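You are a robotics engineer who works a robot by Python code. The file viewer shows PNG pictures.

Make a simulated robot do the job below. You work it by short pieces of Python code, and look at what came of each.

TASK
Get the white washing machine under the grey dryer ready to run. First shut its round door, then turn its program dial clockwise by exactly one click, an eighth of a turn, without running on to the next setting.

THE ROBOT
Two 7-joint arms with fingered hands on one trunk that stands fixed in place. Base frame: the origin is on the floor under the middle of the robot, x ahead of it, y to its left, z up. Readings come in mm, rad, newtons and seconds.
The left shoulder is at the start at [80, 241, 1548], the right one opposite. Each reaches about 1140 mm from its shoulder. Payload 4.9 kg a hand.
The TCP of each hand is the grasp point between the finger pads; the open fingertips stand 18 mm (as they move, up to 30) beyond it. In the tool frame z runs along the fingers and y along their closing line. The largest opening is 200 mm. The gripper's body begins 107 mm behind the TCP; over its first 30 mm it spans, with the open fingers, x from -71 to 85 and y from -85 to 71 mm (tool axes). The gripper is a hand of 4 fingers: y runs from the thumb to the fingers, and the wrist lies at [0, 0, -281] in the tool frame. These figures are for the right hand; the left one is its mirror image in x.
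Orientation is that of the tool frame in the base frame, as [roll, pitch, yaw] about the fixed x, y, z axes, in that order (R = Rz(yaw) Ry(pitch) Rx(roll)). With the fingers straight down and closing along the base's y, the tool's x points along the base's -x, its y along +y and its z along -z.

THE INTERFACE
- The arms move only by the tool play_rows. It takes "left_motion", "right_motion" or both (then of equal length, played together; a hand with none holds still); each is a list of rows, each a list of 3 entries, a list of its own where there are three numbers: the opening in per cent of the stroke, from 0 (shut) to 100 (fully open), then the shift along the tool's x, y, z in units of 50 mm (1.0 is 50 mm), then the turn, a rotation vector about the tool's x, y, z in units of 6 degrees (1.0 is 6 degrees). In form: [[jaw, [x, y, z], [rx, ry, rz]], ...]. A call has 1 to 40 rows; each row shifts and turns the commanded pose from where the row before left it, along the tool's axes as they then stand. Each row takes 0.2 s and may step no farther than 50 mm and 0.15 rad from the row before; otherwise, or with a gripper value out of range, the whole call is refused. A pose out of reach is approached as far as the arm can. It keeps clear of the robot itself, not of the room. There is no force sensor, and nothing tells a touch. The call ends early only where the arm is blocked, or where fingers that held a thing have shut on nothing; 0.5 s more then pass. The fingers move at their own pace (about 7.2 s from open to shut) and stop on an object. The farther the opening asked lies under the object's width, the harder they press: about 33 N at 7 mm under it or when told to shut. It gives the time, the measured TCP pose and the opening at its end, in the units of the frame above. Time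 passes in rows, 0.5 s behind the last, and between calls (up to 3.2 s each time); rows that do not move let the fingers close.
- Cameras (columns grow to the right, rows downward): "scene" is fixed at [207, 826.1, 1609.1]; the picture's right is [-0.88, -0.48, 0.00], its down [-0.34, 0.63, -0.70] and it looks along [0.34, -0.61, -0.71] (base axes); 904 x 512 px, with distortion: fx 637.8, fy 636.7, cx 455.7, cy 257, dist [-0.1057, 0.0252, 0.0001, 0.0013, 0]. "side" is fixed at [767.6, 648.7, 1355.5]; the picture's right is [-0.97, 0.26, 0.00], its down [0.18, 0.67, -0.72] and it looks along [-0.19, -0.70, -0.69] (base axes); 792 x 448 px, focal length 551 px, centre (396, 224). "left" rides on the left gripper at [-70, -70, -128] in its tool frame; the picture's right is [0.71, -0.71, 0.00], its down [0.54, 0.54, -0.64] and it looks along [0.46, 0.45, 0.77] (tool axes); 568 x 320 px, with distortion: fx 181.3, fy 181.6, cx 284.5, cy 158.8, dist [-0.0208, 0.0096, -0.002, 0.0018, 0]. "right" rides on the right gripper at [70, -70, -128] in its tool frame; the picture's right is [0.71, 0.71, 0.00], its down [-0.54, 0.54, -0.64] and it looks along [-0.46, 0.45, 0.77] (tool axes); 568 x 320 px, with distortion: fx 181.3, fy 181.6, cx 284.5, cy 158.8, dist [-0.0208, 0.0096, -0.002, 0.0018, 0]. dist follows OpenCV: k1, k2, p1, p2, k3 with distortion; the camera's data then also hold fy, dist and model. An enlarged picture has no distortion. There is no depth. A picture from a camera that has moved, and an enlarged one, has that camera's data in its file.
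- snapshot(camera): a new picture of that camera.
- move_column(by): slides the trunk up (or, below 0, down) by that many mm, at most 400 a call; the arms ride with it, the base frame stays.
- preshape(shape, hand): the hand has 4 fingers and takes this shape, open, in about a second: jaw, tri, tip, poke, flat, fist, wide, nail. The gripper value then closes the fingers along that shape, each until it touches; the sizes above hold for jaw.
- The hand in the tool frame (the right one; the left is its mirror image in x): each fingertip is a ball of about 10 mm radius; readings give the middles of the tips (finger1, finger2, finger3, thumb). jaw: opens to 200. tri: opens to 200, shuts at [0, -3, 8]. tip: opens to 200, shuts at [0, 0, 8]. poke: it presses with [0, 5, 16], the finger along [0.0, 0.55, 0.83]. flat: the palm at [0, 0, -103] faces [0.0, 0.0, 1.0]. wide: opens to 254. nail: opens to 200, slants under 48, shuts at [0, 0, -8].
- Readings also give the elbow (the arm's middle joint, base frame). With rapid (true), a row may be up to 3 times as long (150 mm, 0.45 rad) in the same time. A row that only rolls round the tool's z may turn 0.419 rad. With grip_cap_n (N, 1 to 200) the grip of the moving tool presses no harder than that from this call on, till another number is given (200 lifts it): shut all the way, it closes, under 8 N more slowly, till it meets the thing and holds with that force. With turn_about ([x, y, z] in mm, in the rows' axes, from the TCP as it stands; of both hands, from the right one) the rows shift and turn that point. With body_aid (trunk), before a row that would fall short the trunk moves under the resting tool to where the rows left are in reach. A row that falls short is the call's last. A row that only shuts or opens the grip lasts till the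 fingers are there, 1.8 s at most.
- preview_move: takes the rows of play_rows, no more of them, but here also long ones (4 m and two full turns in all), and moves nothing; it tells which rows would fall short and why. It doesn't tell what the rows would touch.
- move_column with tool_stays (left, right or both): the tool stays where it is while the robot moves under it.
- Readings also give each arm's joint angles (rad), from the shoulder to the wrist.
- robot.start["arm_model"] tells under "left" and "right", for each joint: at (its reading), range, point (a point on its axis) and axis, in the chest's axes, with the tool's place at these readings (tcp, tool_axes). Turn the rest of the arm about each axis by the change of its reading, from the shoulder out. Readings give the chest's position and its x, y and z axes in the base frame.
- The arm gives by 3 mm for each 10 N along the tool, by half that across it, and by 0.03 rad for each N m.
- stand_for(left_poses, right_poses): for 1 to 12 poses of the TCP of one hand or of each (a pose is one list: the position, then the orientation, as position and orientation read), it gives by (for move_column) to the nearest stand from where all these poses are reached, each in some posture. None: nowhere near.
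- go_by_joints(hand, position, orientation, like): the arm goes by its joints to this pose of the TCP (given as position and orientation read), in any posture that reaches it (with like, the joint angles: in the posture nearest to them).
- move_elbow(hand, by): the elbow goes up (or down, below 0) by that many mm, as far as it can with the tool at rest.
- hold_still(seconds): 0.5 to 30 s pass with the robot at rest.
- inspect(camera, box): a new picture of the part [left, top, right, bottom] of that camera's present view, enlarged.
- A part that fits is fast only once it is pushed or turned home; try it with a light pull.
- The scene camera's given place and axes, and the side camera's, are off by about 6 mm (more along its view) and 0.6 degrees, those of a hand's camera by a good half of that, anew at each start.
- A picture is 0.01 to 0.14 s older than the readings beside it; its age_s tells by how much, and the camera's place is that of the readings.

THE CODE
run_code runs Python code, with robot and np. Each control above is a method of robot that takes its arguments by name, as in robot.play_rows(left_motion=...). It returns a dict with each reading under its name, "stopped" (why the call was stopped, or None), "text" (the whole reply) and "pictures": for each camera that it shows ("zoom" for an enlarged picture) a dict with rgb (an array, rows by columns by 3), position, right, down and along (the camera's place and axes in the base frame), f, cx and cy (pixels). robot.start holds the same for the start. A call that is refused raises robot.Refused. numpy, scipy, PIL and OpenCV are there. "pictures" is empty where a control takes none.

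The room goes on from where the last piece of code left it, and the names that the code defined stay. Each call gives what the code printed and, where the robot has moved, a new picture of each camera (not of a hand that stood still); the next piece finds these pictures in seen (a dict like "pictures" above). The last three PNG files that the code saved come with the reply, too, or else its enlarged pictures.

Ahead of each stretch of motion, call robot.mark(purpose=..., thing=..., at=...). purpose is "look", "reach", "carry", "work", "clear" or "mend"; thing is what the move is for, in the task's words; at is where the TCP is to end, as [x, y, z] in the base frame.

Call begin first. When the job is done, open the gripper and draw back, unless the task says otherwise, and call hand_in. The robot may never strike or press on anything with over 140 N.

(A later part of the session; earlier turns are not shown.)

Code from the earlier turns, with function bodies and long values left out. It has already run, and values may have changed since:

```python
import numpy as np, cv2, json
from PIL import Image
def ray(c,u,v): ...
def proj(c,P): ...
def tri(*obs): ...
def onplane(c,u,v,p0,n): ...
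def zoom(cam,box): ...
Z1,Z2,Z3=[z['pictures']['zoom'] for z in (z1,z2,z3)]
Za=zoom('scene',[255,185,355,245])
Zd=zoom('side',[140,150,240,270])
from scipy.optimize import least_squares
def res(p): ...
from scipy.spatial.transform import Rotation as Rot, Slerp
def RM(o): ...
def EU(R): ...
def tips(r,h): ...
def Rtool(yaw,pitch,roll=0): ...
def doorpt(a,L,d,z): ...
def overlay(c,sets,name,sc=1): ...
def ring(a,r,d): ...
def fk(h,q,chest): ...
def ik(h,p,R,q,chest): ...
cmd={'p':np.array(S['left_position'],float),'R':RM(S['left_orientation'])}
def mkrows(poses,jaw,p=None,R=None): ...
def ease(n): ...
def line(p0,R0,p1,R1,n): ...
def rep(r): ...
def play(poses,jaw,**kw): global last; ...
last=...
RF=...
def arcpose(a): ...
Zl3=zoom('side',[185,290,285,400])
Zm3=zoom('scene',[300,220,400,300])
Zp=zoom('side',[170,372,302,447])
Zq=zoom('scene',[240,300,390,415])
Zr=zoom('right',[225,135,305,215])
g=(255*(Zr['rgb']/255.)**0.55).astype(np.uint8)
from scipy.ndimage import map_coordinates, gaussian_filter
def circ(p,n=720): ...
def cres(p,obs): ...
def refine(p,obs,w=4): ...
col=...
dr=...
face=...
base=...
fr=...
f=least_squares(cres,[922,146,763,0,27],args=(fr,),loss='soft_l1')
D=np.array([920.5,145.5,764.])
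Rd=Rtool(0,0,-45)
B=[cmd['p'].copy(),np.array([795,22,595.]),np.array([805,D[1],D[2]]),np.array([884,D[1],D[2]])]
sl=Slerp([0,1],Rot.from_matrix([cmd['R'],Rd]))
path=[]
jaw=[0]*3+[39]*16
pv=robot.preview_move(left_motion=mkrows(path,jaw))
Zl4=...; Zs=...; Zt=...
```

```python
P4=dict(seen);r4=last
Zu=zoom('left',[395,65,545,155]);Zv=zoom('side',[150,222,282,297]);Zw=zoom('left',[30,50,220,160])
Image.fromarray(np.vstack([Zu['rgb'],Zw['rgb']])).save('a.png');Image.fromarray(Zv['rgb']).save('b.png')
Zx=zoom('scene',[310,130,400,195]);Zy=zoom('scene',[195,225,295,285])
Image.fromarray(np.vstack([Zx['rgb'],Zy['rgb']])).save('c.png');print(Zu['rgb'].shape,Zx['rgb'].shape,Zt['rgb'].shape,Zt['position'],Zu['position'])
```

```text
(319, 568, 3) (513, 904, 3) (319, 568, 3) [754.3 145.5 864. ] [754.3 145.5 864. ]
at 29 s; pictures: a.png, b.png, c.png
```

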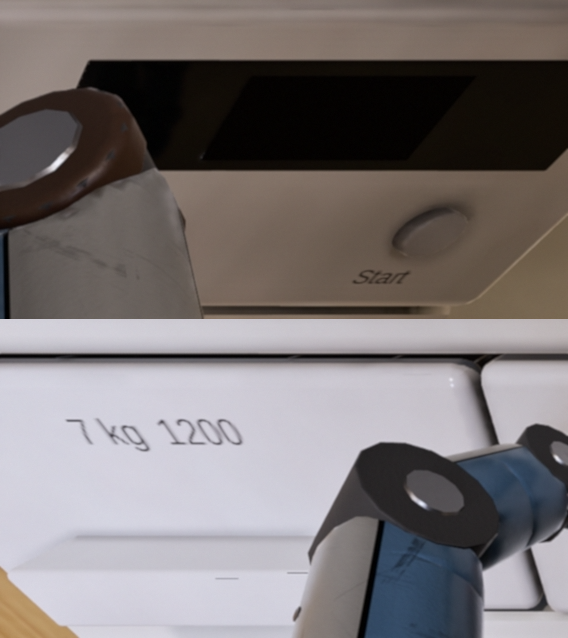

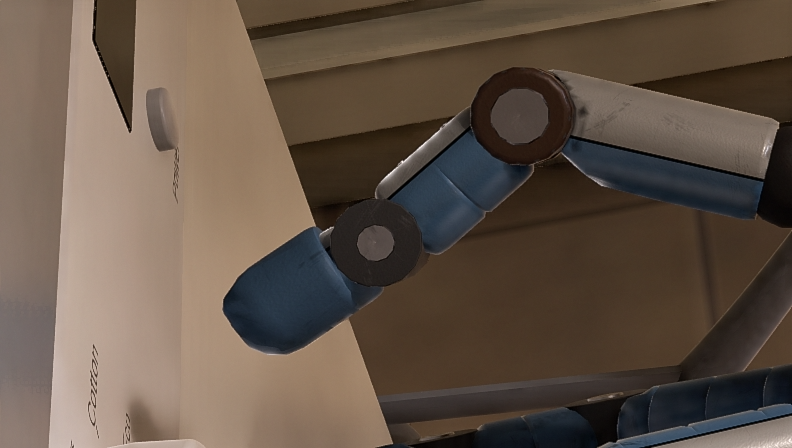

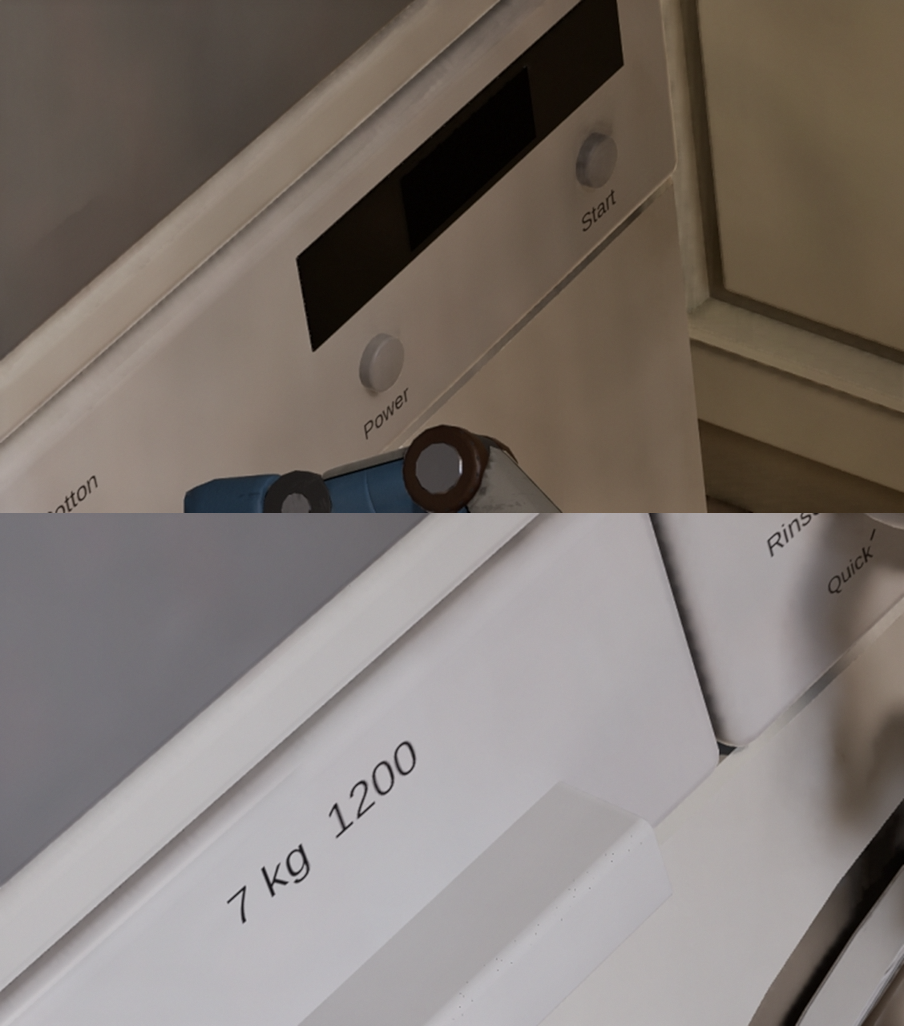

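```python
def t2(u,v): return (Zt,(u+.5)/2-.5,(v+.5)/2-.5)
OB={
'face':[('sc',Za,467,270),('si',Z3,328,203),('le',*t2(518,301))],
'mtop':[('sc',Za,450,192),('si',Z3,310,158),('le',*t2(512,183))],
'mlow':[('sc',Za,459,240),('si',Z3,321,185),('le',*t2(515,260))],
'off':[('sc',Za,372,143),('si',Z3,241,159),('le',*t2(516,101))],
'spin':[('sc',Za,321,226),('si',Z3,245,220),('le',*t2(405,149))],
'cot':[('sc',Za,437,119),('si',Z3,250,128),('le',*t2(632,149))],
'dTL':[('sc',Zx,296,259),('si',Zv,93,40),('le',Zu,90,60)],
'dBR':[('sc',Zx,624,65),('si',Zd,336,112),('le',Zu,546,170)],
'start':[('sc',Zx,601,162),('si',Zd,355,177),('le',Zu,436,235)],
'7':[('sc',Zy,244,923-513),('le',Zw,86,444-319)],
'0':[('sc',Zy,405,758-513),('le',Zw,230,432-319)],
'k1':[('sc',Zs,482,114),('si',Zv,375,243),('le',*t2(853,205))],
'k2':[('sc',Zs,585,85),('si',Zv,519,116),('le',Zu,25,150)],
}
def adj(c,x):
    R=Rot.from_rotvec(x[3:]).as_matrix();d={k:v for k,v in c.items()};d['position']=c['position']+x[:3]
    for k in('right','down','along'): d[k]=R@c[k]
    return d
names=list(OB);ci={'sc':0,'si':1,'le':2}
X0=np.concatenate([tri(*[o[1:] for o in OB[n]])[0] for n in names])
T4=tips(r4,'left');print(T4.round(1))
TO=[('sc',Zs,434,124,3),('sc',Zs,337,397,1),('sc',Zs,302,247,0),('sc',Zs,464,275,2),('si',Zv,266,310,3),('si',Zl4,295,239,1),('si',Zl4,243,100,0),
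    ('le',*t2(345,215),0),('le',*t2(797,212),3),('le',*t2(396,546),1),('le',*t2(745,548),2)]
def ba(x):
    cs=x[:18].reshape(3,6);X=x[18:].reshape(-1,3);out=[]
    for n,P in zip(names,X):
        for k,c,u,v in OB[n]: out+=list((proj(adj(c,cs[ci[k]]),P)[0]-[u,v])/1.2)
    for k,c,u,v,i in TO: out+=list((proj(adj(c,cs[ci[k]]),T4[i])[0]-[u,v])/6)
    for i,(a,b) in enumerate(((6,.01),(6,.01),(2.5,.005))): out+=list(cs[i,:3]/a)+list(cs[i,3:]/b)
    return np.array(out)
f=least_squares(ba,np.r_[np.zeros(18),X0],x_scale='jac',loss='soft_l1')
CS=f.x[:18].reshape(3,6);print(CS.round(4));X=dict(zip(names,f.x[18:].reshape(-1,3)))
for n in names: print(n,X[n].round(1))
print(f.fun.round(1))
sc=lambda c:adj(c,CS[0]);si=lambda c:adj(c,CS[1])
k1b=tri((sc(Zs),350,459),(si(Zl4),357,279));print('lower-left disc',k1b,'mid',(k1b[0]+X['k1'])/2,'tcp',r4['left_position'])
print('tip ends',tri((sc(Zs),400,125),(si(Zv),224,312)),tri((sc(Zs),315,373),(si(Zl4),255,234)))
```

```text
[[891.5 178.8 800.6]
 [891.6 179.4 732.2]
 [891.6 111.3 732.6]
 [891.2 111.  802.2]]
[[ 1.9824e+00  7.9680e-01 -2.1058e+00  1.7000e-03 -2.7000e-03 -5.4000e-03]
 [-3.9329e+00 -3.3670e+00 -7.7720e-01 -1.6000e-03  5.0000e-03 -4.0000e-04]
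 [ 7.2360e-01 -6.1120e-01  2.1272e+00  4.0000e-04 -1.4000e-03  6.0000e-04]]
face [909.4 154.3 776.5]
mtop [909.3 154.1 800.2]
mlow [909.5 154.4 785.7]
off [930.1 154.2 806.5]
spin [930.3 175.  797.7]
cot [930.1 132.9 797.7]
dTL [930.1  23.2 812.5]
dBR [ 929.8 -127.7  781.1]
start [ 926.6 -107.8  760.8]
7 [930.3 365.5 802.3]
0 [930.8 315.4 805.9]
k1 [867.2 109.4 815.3]
k2 [832.1  94.5 831.4]
[-0.3 -0.1 -0.3 -1.5 -0.6  1.9 -0.   0.3  0.1  0.1  0.4 -0.5  0.3  0.1
 -0.4  0.  -0.2 -0.2  0.3  0.2 -0.3  0.1  0.  -0.3  0.1 -0.6  0.5  3.4
  0.3 -0.2 -0.   0.3 -0.1 -0.2  0.2 -0.2  0.2 -0.4  0.1 -0.1 -0.4  0.1
 -0.3 -0.2 -0.2  1.5  0.5  0.2  0.3  0.1  0.1 -0.6 -0.4 -0.2  0.   0.1
  0.  -0.1 -0.1 -0.2 -0.1  0.3 -0.8  0.8  0.2  0.   0.7 -0.3  0.  -0.2
  0.  -0.1 -0.1  0.1 -1.2  0.2  0.2 -1.   0.6 -0.5 -1.5 -0.2  1.8 -0.2
 -0.7 -1.6 -0.6 -0.1  0.1  1.  -0.5  0.5 -0.1  0.1 -0.6 -0.2  0.3  0.1
 -0.4  0.2 -0.3 -0.5 -0.7 -0.6 -0.1 -0.2  0.5 -0.   0.3 -0.2  0.9  0.1
 -0.3  0.1]
lower-left disc (array([873. , 198.9, 724.8]), [0.1, 0.1]) mid [870.0924611  154.15975602 770.03238118] tcp [883.2, 145.4, 767.0]
tip ends (array([902.3, 111.1, 801.1]), [2.3, 2.3]) (array([902.7, 178.3, 733.7]), [0.9, 0.9])
at 29 s; pictures: none, as the robot has not moved
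```

```python
p0=cmd['p'].copy();dl=np.array([26,8.9,9.0])
path=[(p0+dl*np.array([a,b,b]),Rd) for a,b in ((.06,.35),(.2,.75),(.45,1),(.72,1),(.92,1),(1,1))]
robot.mark(purpose='reach',thing='program dial',at=path[-1][0].round().tolist())
r=play(path,[39,39,39,32,32,32]);print(cmd['p'])
Zl5=zoom('side',[140,265,280,365]);Zs5=zoom('scene',[250,170,380,255]);Zt5=zoom('left',[204,80,364,200])
Image.fromarray(Zl5['rgb']).save('a.png');Image.fromarray(Zs5['rgb']).save('b.png')
pp=np.array(last['left_position']);RR=RM(last['left_orientation'])
overlay(Zt5,[(circ(np.r_[pp,0,21.1],40),(0,255,255),0),(pp,(0,255,255),0),(tips(last,'left'),(0,255,0),10)],'c.png',2);print(Zt5['position'],pp+RR@[-70,-70,-128])
```

```text
stopped None t 30.7 pos [907.6, 154.0, 774.8] err [-2.4 -0.4  1.8] rot err [ 0.14  0.21 -0.02] w 64.0
 tips [[-40.1, 0.2, 7.3], [-0.1, 39.5, 7.3], [41.1, 0.2, 7.3], [0.3, -40.1, 6.8]] q [-0.747, 0.291, 0.796, 1.316, -0.6, 0.056, 2.751] chest [5.0, -0.9, 1257.3] right [623.3, -148.6, 662.3]
[910.  154.4 773. ]
[780.1 153.7 872.8] [779.6857203  154.59618053 873.90389305]
at 31 s; pictures: scene, left, side, a.png, b.png, c.png
```

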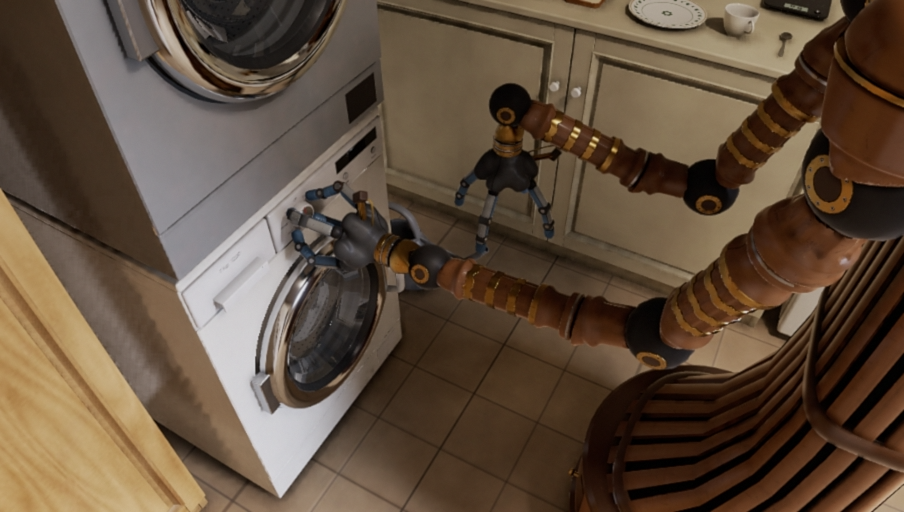

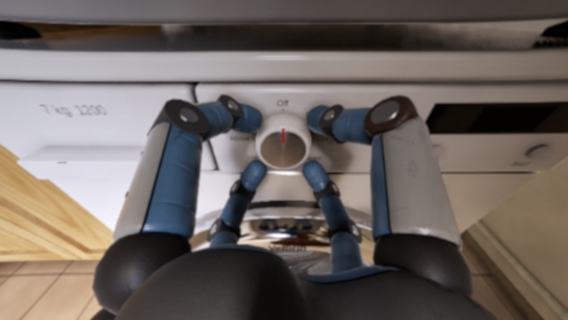

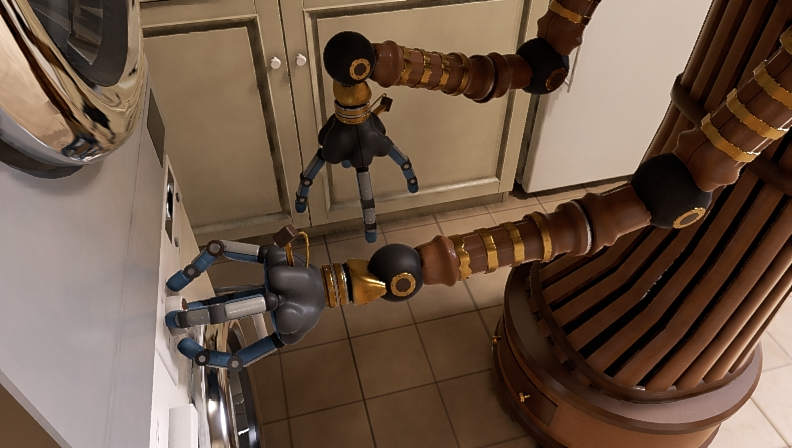

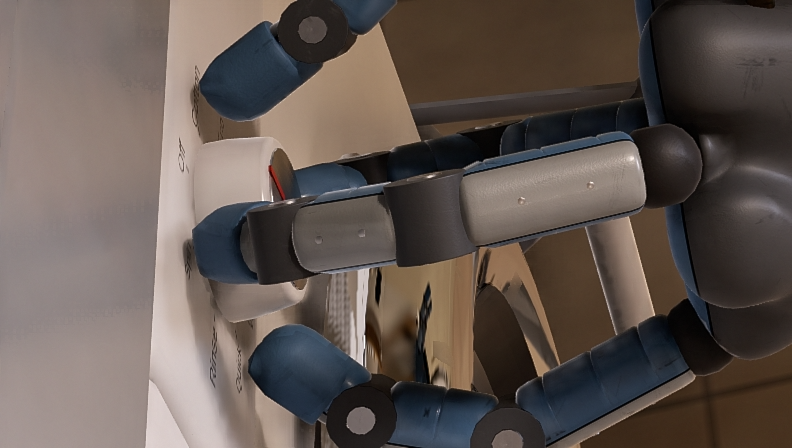

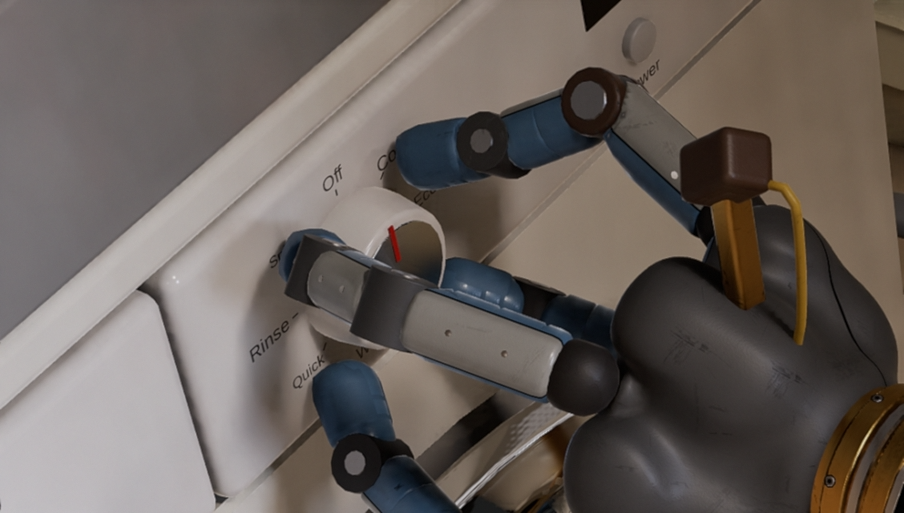

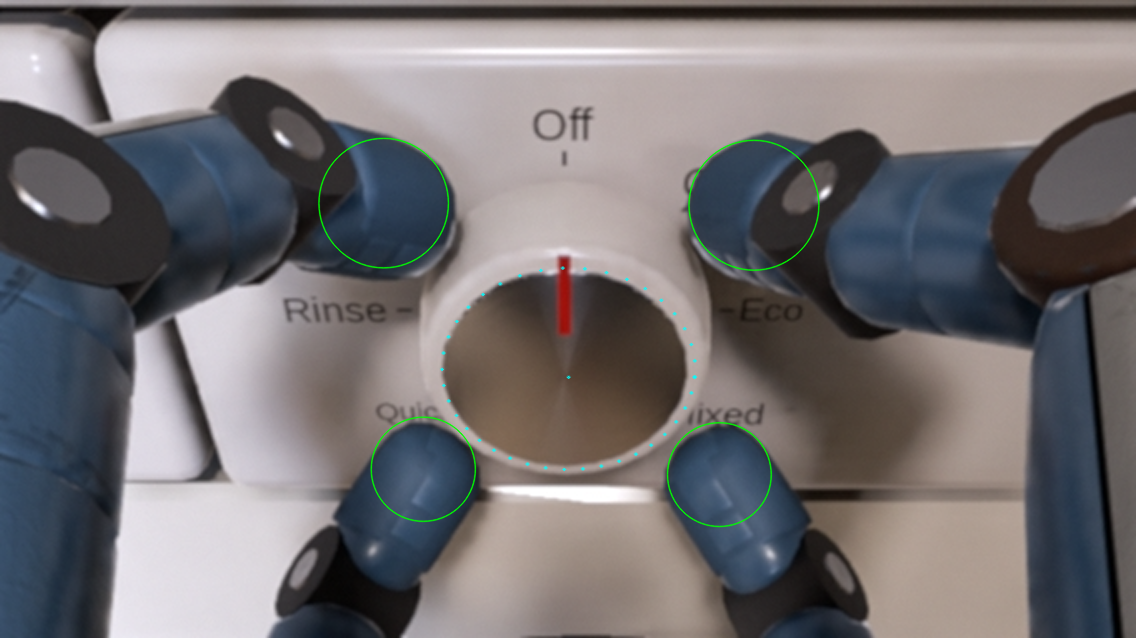

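```python
robot.mark(purpose='reach',thing='program dial',at=cmd['p'].round().tolist())
r=play([(cmd['p'],cmd['R'])]*2,21,grip_cap_n=20)
def look():
    global Ls,Lc,Ll
    Ls=zoom('side',[140,265,280,365]);Lc=zoom('scene',[250,170,380,255]);Ll=zoom('left',[204,80,364,200])
    Image.fromarray(Ls['rgb']).save('a.png');Image.fromarray(Lc['rgb']).save('b.png');overlay(Ll,[],'c.png',2)
    for nm,c in(('side',si(Ls)),('scene',sc(Lc)),('left',Ll)): print(nm,markang(c))
def markang(c):
    im=c['rgb'].astype(float);m=(im[...,0]>2.6*im[...,1])&(im[...,0]>2.6*im[...,2])&(im[...,0]>70)
    vs,us=np.nonzero(m)
    if len(us)<15: return None
    P=np.array([onplane(c,u,v,X['face'],[1,0,0]) for u,v in zip(us,vs)])-X['face'];P=P[np.linalg.norm(P,axis=1)<27][:,1:]
    if len(P)<15: return None
    mu=P.mean(0);d=np.linalg.svd(P-mu,full_matrices=False)[2][0];d*=np.sign(d@mu)
    return len(P),'by centre',round(np.degrees(np.arctan2(-mu[0],mu[1])),1),'by axis',round(np.degrees(np.arctan2(-d[0],d[1])),1)
look();print('before',markang(sc(Za)),markang(Zt5))
```

```text
stopped None t 32.0 pos [908.1, 153.7, 774.8] err [-1.9 -0.7  1.8] rot err [ 0.26  0.21 -0.02] w 46.4
 tips [[-33.9, 0.3, 7.7], [-0.1, 31.1, 7.3], [29.7, 0.7, 7.1], [0.3, -32.2, 7.5]] q [-0.745, 0.293, 0.796, 1.312, -0.6, 0.059, 2.747] chest [5.0, -0.9, 1257.4] right [623.3, -148.7, 662.1]
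side (89, 'by centre', np.float64(1.4), 'by axis', np.float64(-4.6))
scene (175, 'by centre', np.float64(0.3), 'by axis', np.float64(-1.8))
left (207, 'by centre', np.float64(-1.4), 'by axis', np.float64(0.3))
before (343, 'by centre', np.float64(0.5), 'by axis', np.float64(-0.6)) (211, 'by centre', np.float64(-1.6), 'by axis', np.float64(0.3))
at 32 s; pictures: scene, left, side, a.png, b.png, c.png
```

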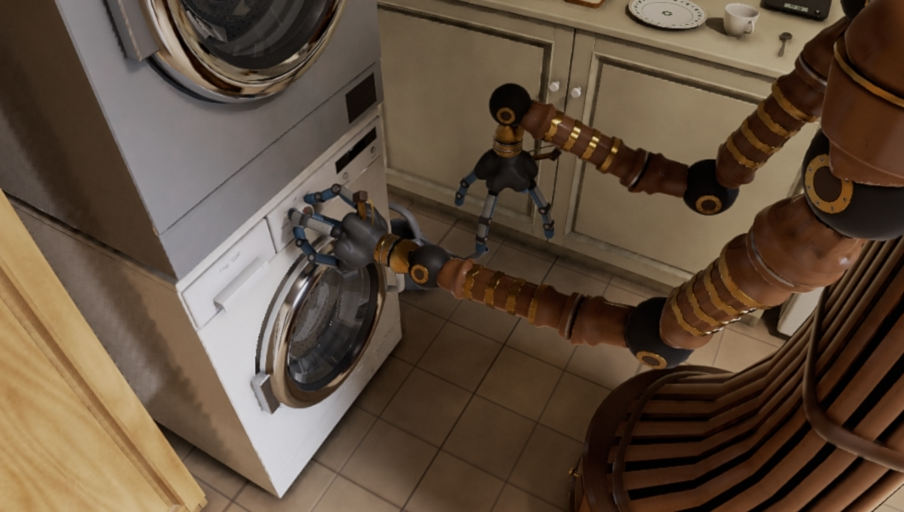

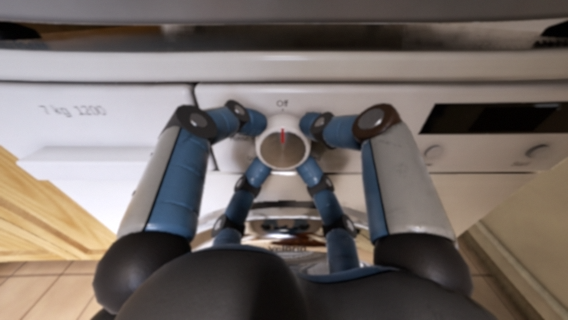

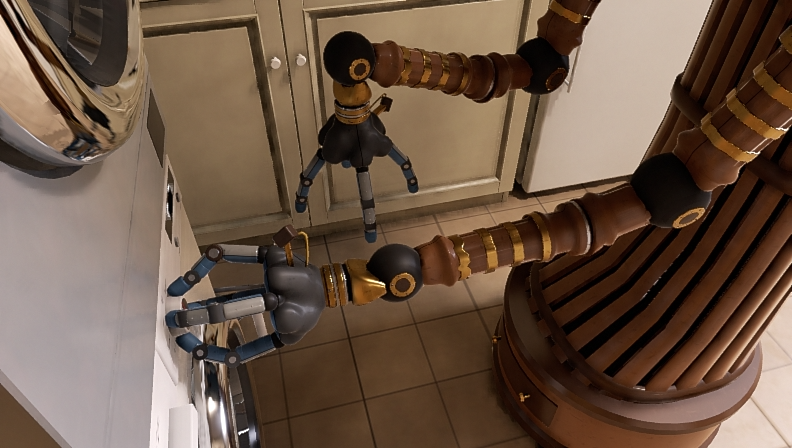

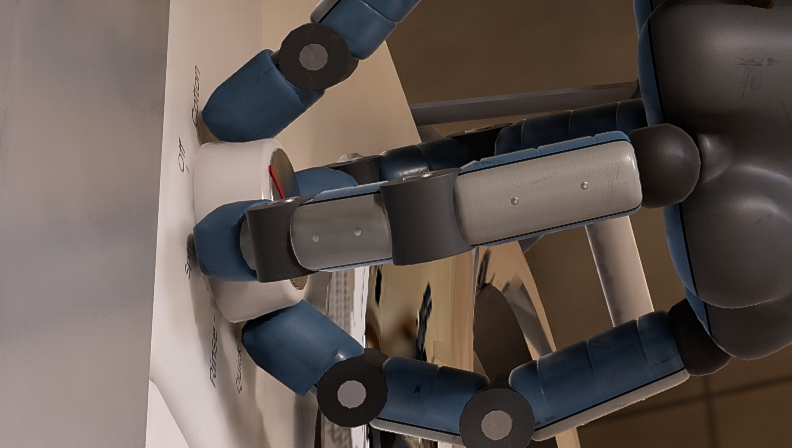

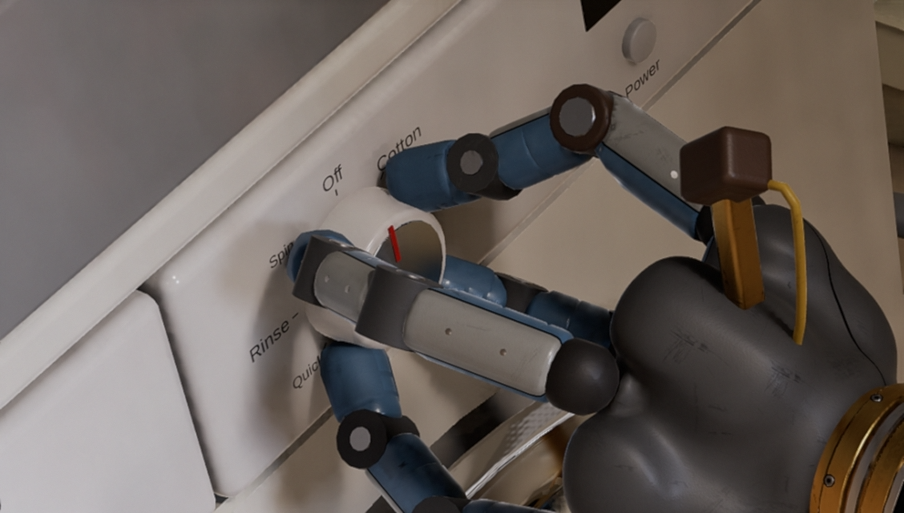

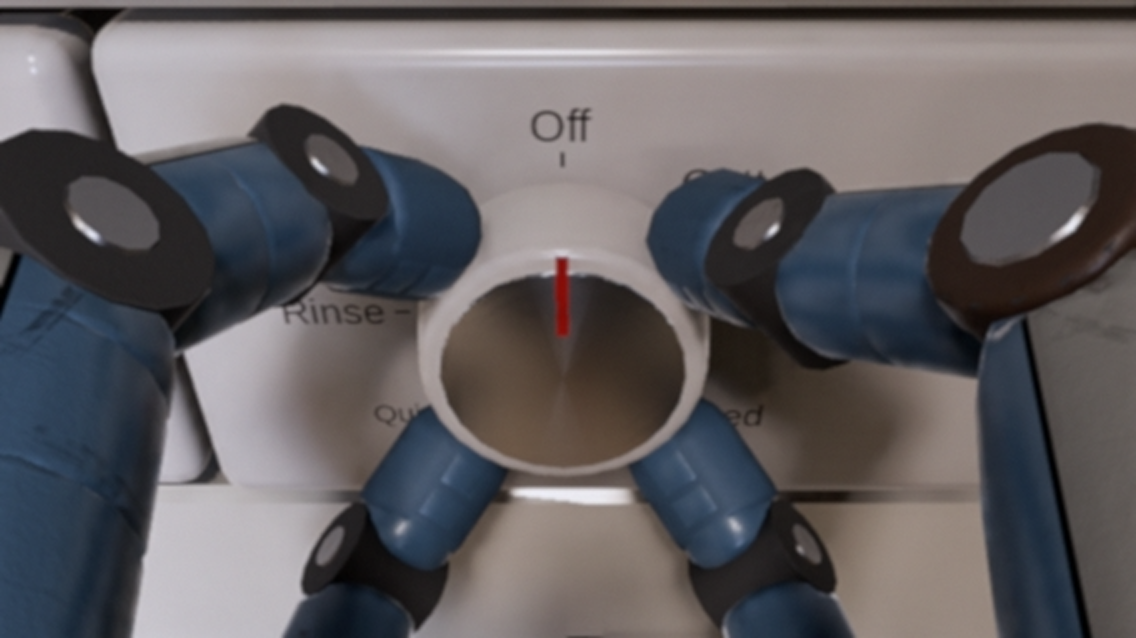

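```python
off=np.array([-1.8,-0.4,0]);C=cmd['p']+cmd['R']@off;Rg=cmd['R'].copy()
def turnpose(a):
    R=Rg@Rot.from_euler('z',a,degrees=True).as_matrix();return C-R@off,R
path=[turnpose(45*s) for s in ease(11)]
pv=robot.preview_move(left_motion=mkrows(path,21));print(pv['text'])
if pv['text'].startswith('every row'):
    robot.mark(purpose='work',thing='program dial',at=path[-1][0].round().tolist())
    r=play(path,21);look()
```

```text
every row is in reach
left fingertips at the last pose, as now bent (base frame): [[916.0, 156.0, 808.0], [915.0, 187.0, 774.0], [916.0, 156.0, 744.0], [916.0, 124.0, 774.0]]
stopped None t 34.6 pos [909.7, 155.5, 774.1] err [-0.3 -0.3  1.3] rot err [-0.17 -0.1   0.01] w 46.2
 tips [[-33.9, 0.3, 7.7], [-0.1, 31.1, 7.3], [28.7, -0.1, 7.6], [-0.4, -32.0, 7.0]] q [-0.826, 0.321, 0.923, 1.307, -0.902, 0.089, 2.217] chest [5.0, -1.0, 1257.4] right [623.4, -148.6, 662.0]
side None
scene (70, 'by centre', np.float64(45.4), 'by axis', np.float64(40.9))
left (152, 'by centre', np.float64(49.3), 'by axis', np.float64(45.7))
at 35 s; pictures: scene, left, side, a.png, b.png, c.png
```

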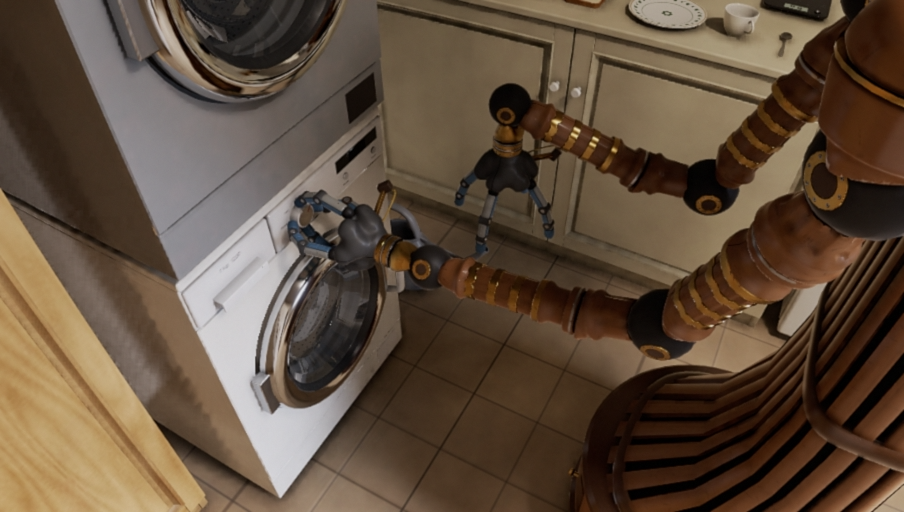

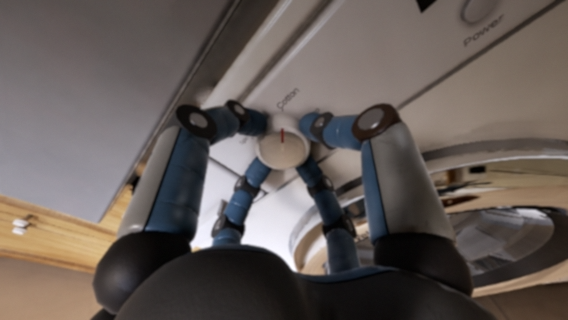

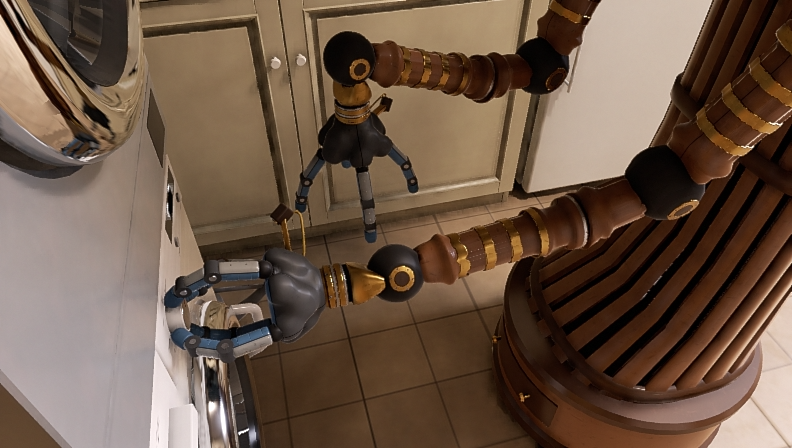

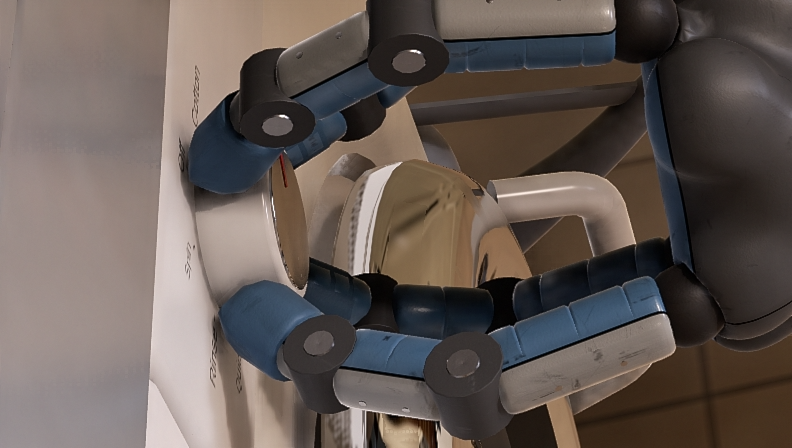

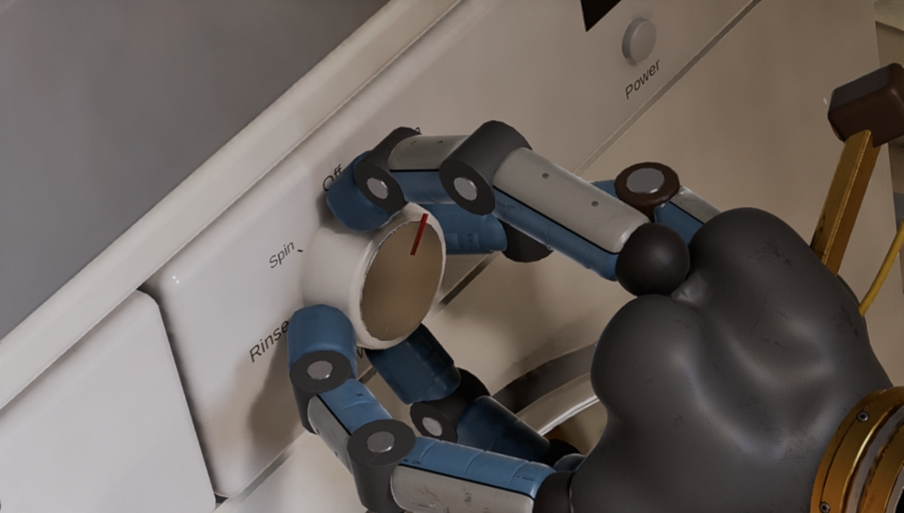

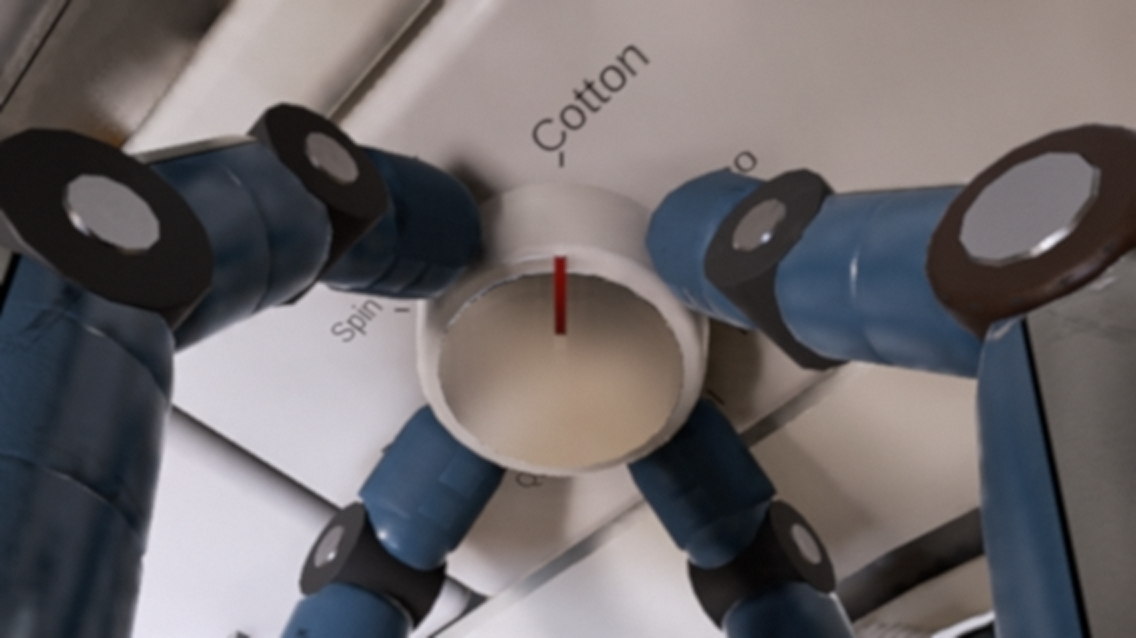

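```python
p0=cmd['p'].copy();R0=cmd['R'].copy();p1=p0+[-140,10,5]
path=[(p0,R0)]+line(p0,R0,p1,R0,9)
robot.mark(purpose='clear',thing='program dial',at=p1.round().tolist())
r=play(path,[36]+[60]*9)
Ls=zoom('side',[185,290,285,400]);Lc=zoom('scene',[255,185,355,245]);Ld=zoom('scene',[240,300,390,415])
print(markang(sc(Lc)),markang(si(Ls)))
def shift(a,b,box):
    l,t,r_,bt=box;g=lambda z:cv2.Laplacian(cv2.GaussianBlur(z['rgb'][t:bt,l:r_].mean(2).astype(np.float32),(0,0),1.5),cv2.CV_32F)
    return cv2.phaseCorrelate(g(a),g(b),cv2.createHanningWindow((r_-l,bt-t),cv2.CV_32F))
print('door shift px vs pressed',shift(Zl3,Ls,(240,300,500,448)),shift(Zq,Ld,(300,200,720,490)))
```

```text
stopped None t 40.7 pos [768.1, 166.4, 777.9] err [-1.9  0.6  0.1] rot err [ 0.06  0.01 -0.1 ] w 118.6
 tips [[-69.2, 0.0, 8.0], [-0.3, 69.4, 8.1], [69.7, -0.5, 7.9], [-0.2, -68.8, 7.3]] q [-0.897, -0.126, 0.632, 1.698, 1.73, 0.271, -0.086] chest [3.4, -0.2, 1258.6] right [623.2, -148.3, 662.2]
(367, 'by centre', np.float64(45.2), 'by axis', np.float64(44.7)) (81, 'by centre', np.float64(43.4), 'by axis', np.float64(42.2))
door shift px vs pressed ((0.03225057776424478, 0.02663248373009708), 0.6932512669504425) ((-0.017314639829976386, -0.009607787664180023), 1.0670881487999433)
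at 41 s; pictures: scene, left, side, 086_zoom.png, 087_zoom.png, 088_zoom.png
```

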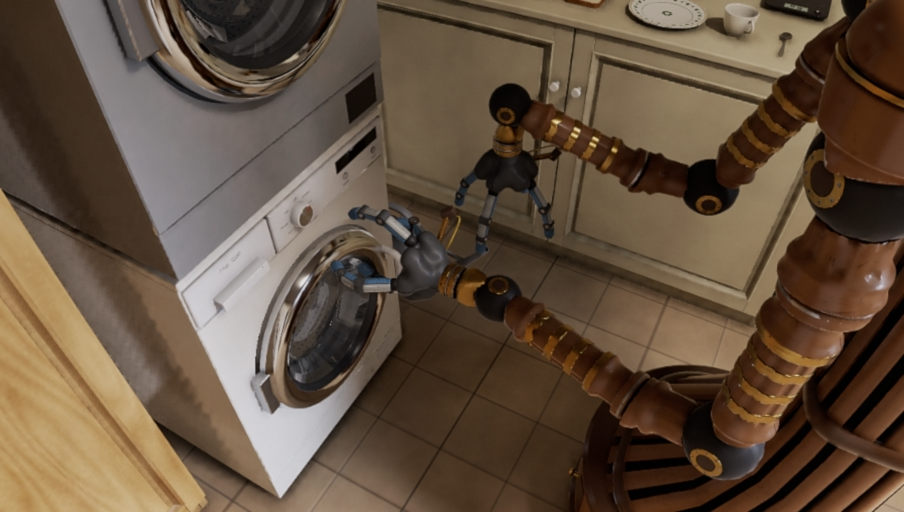

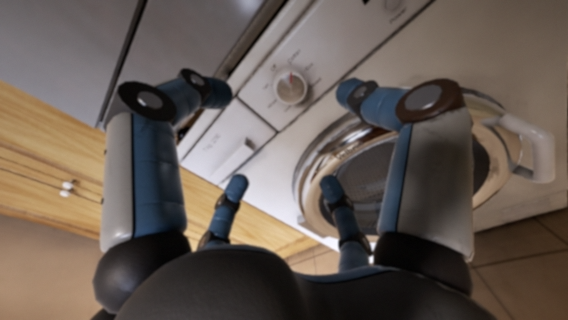

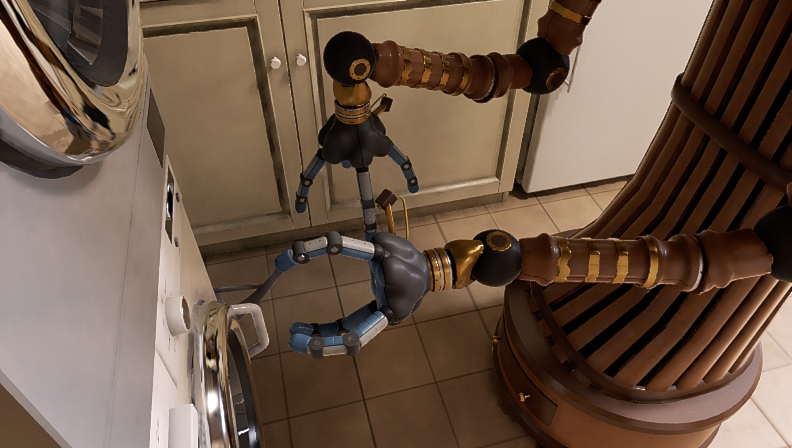

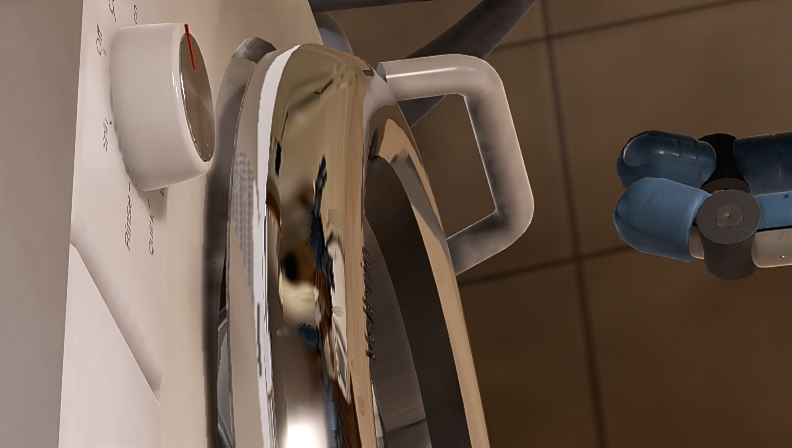

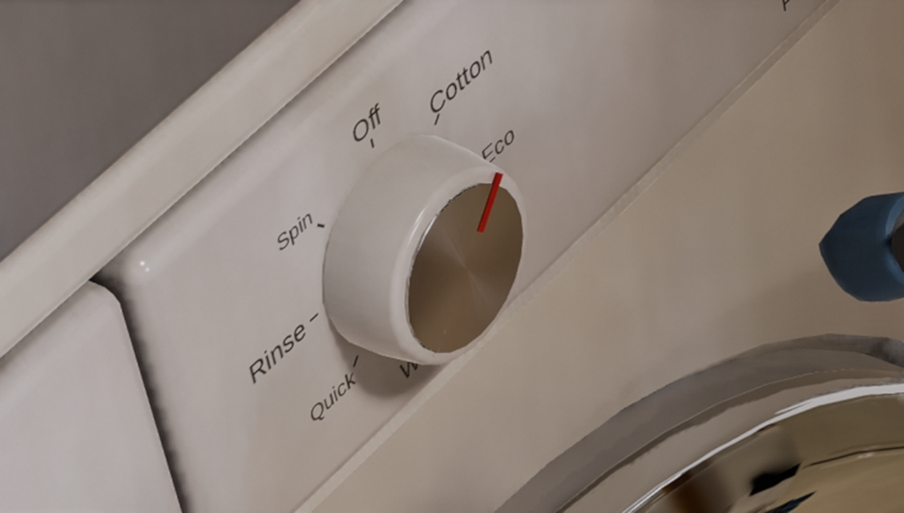

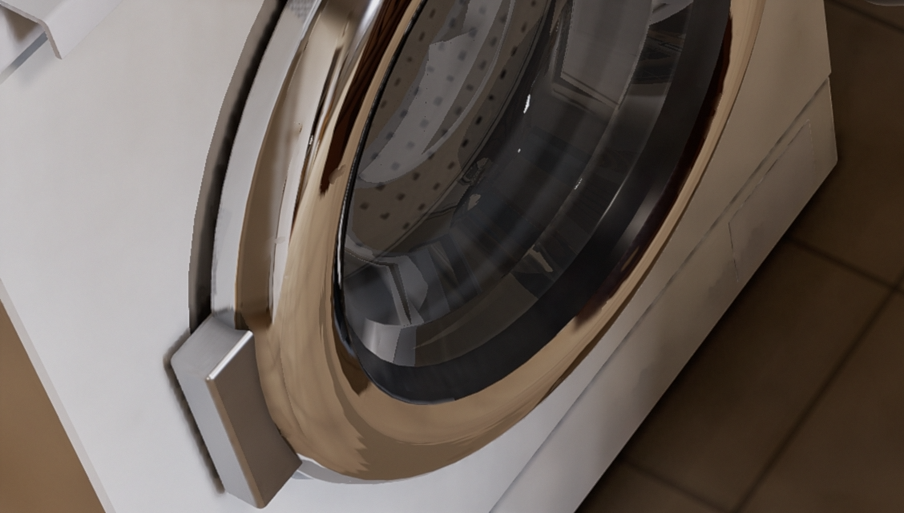

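Request:
hand_in()

```text
Handed in.
```

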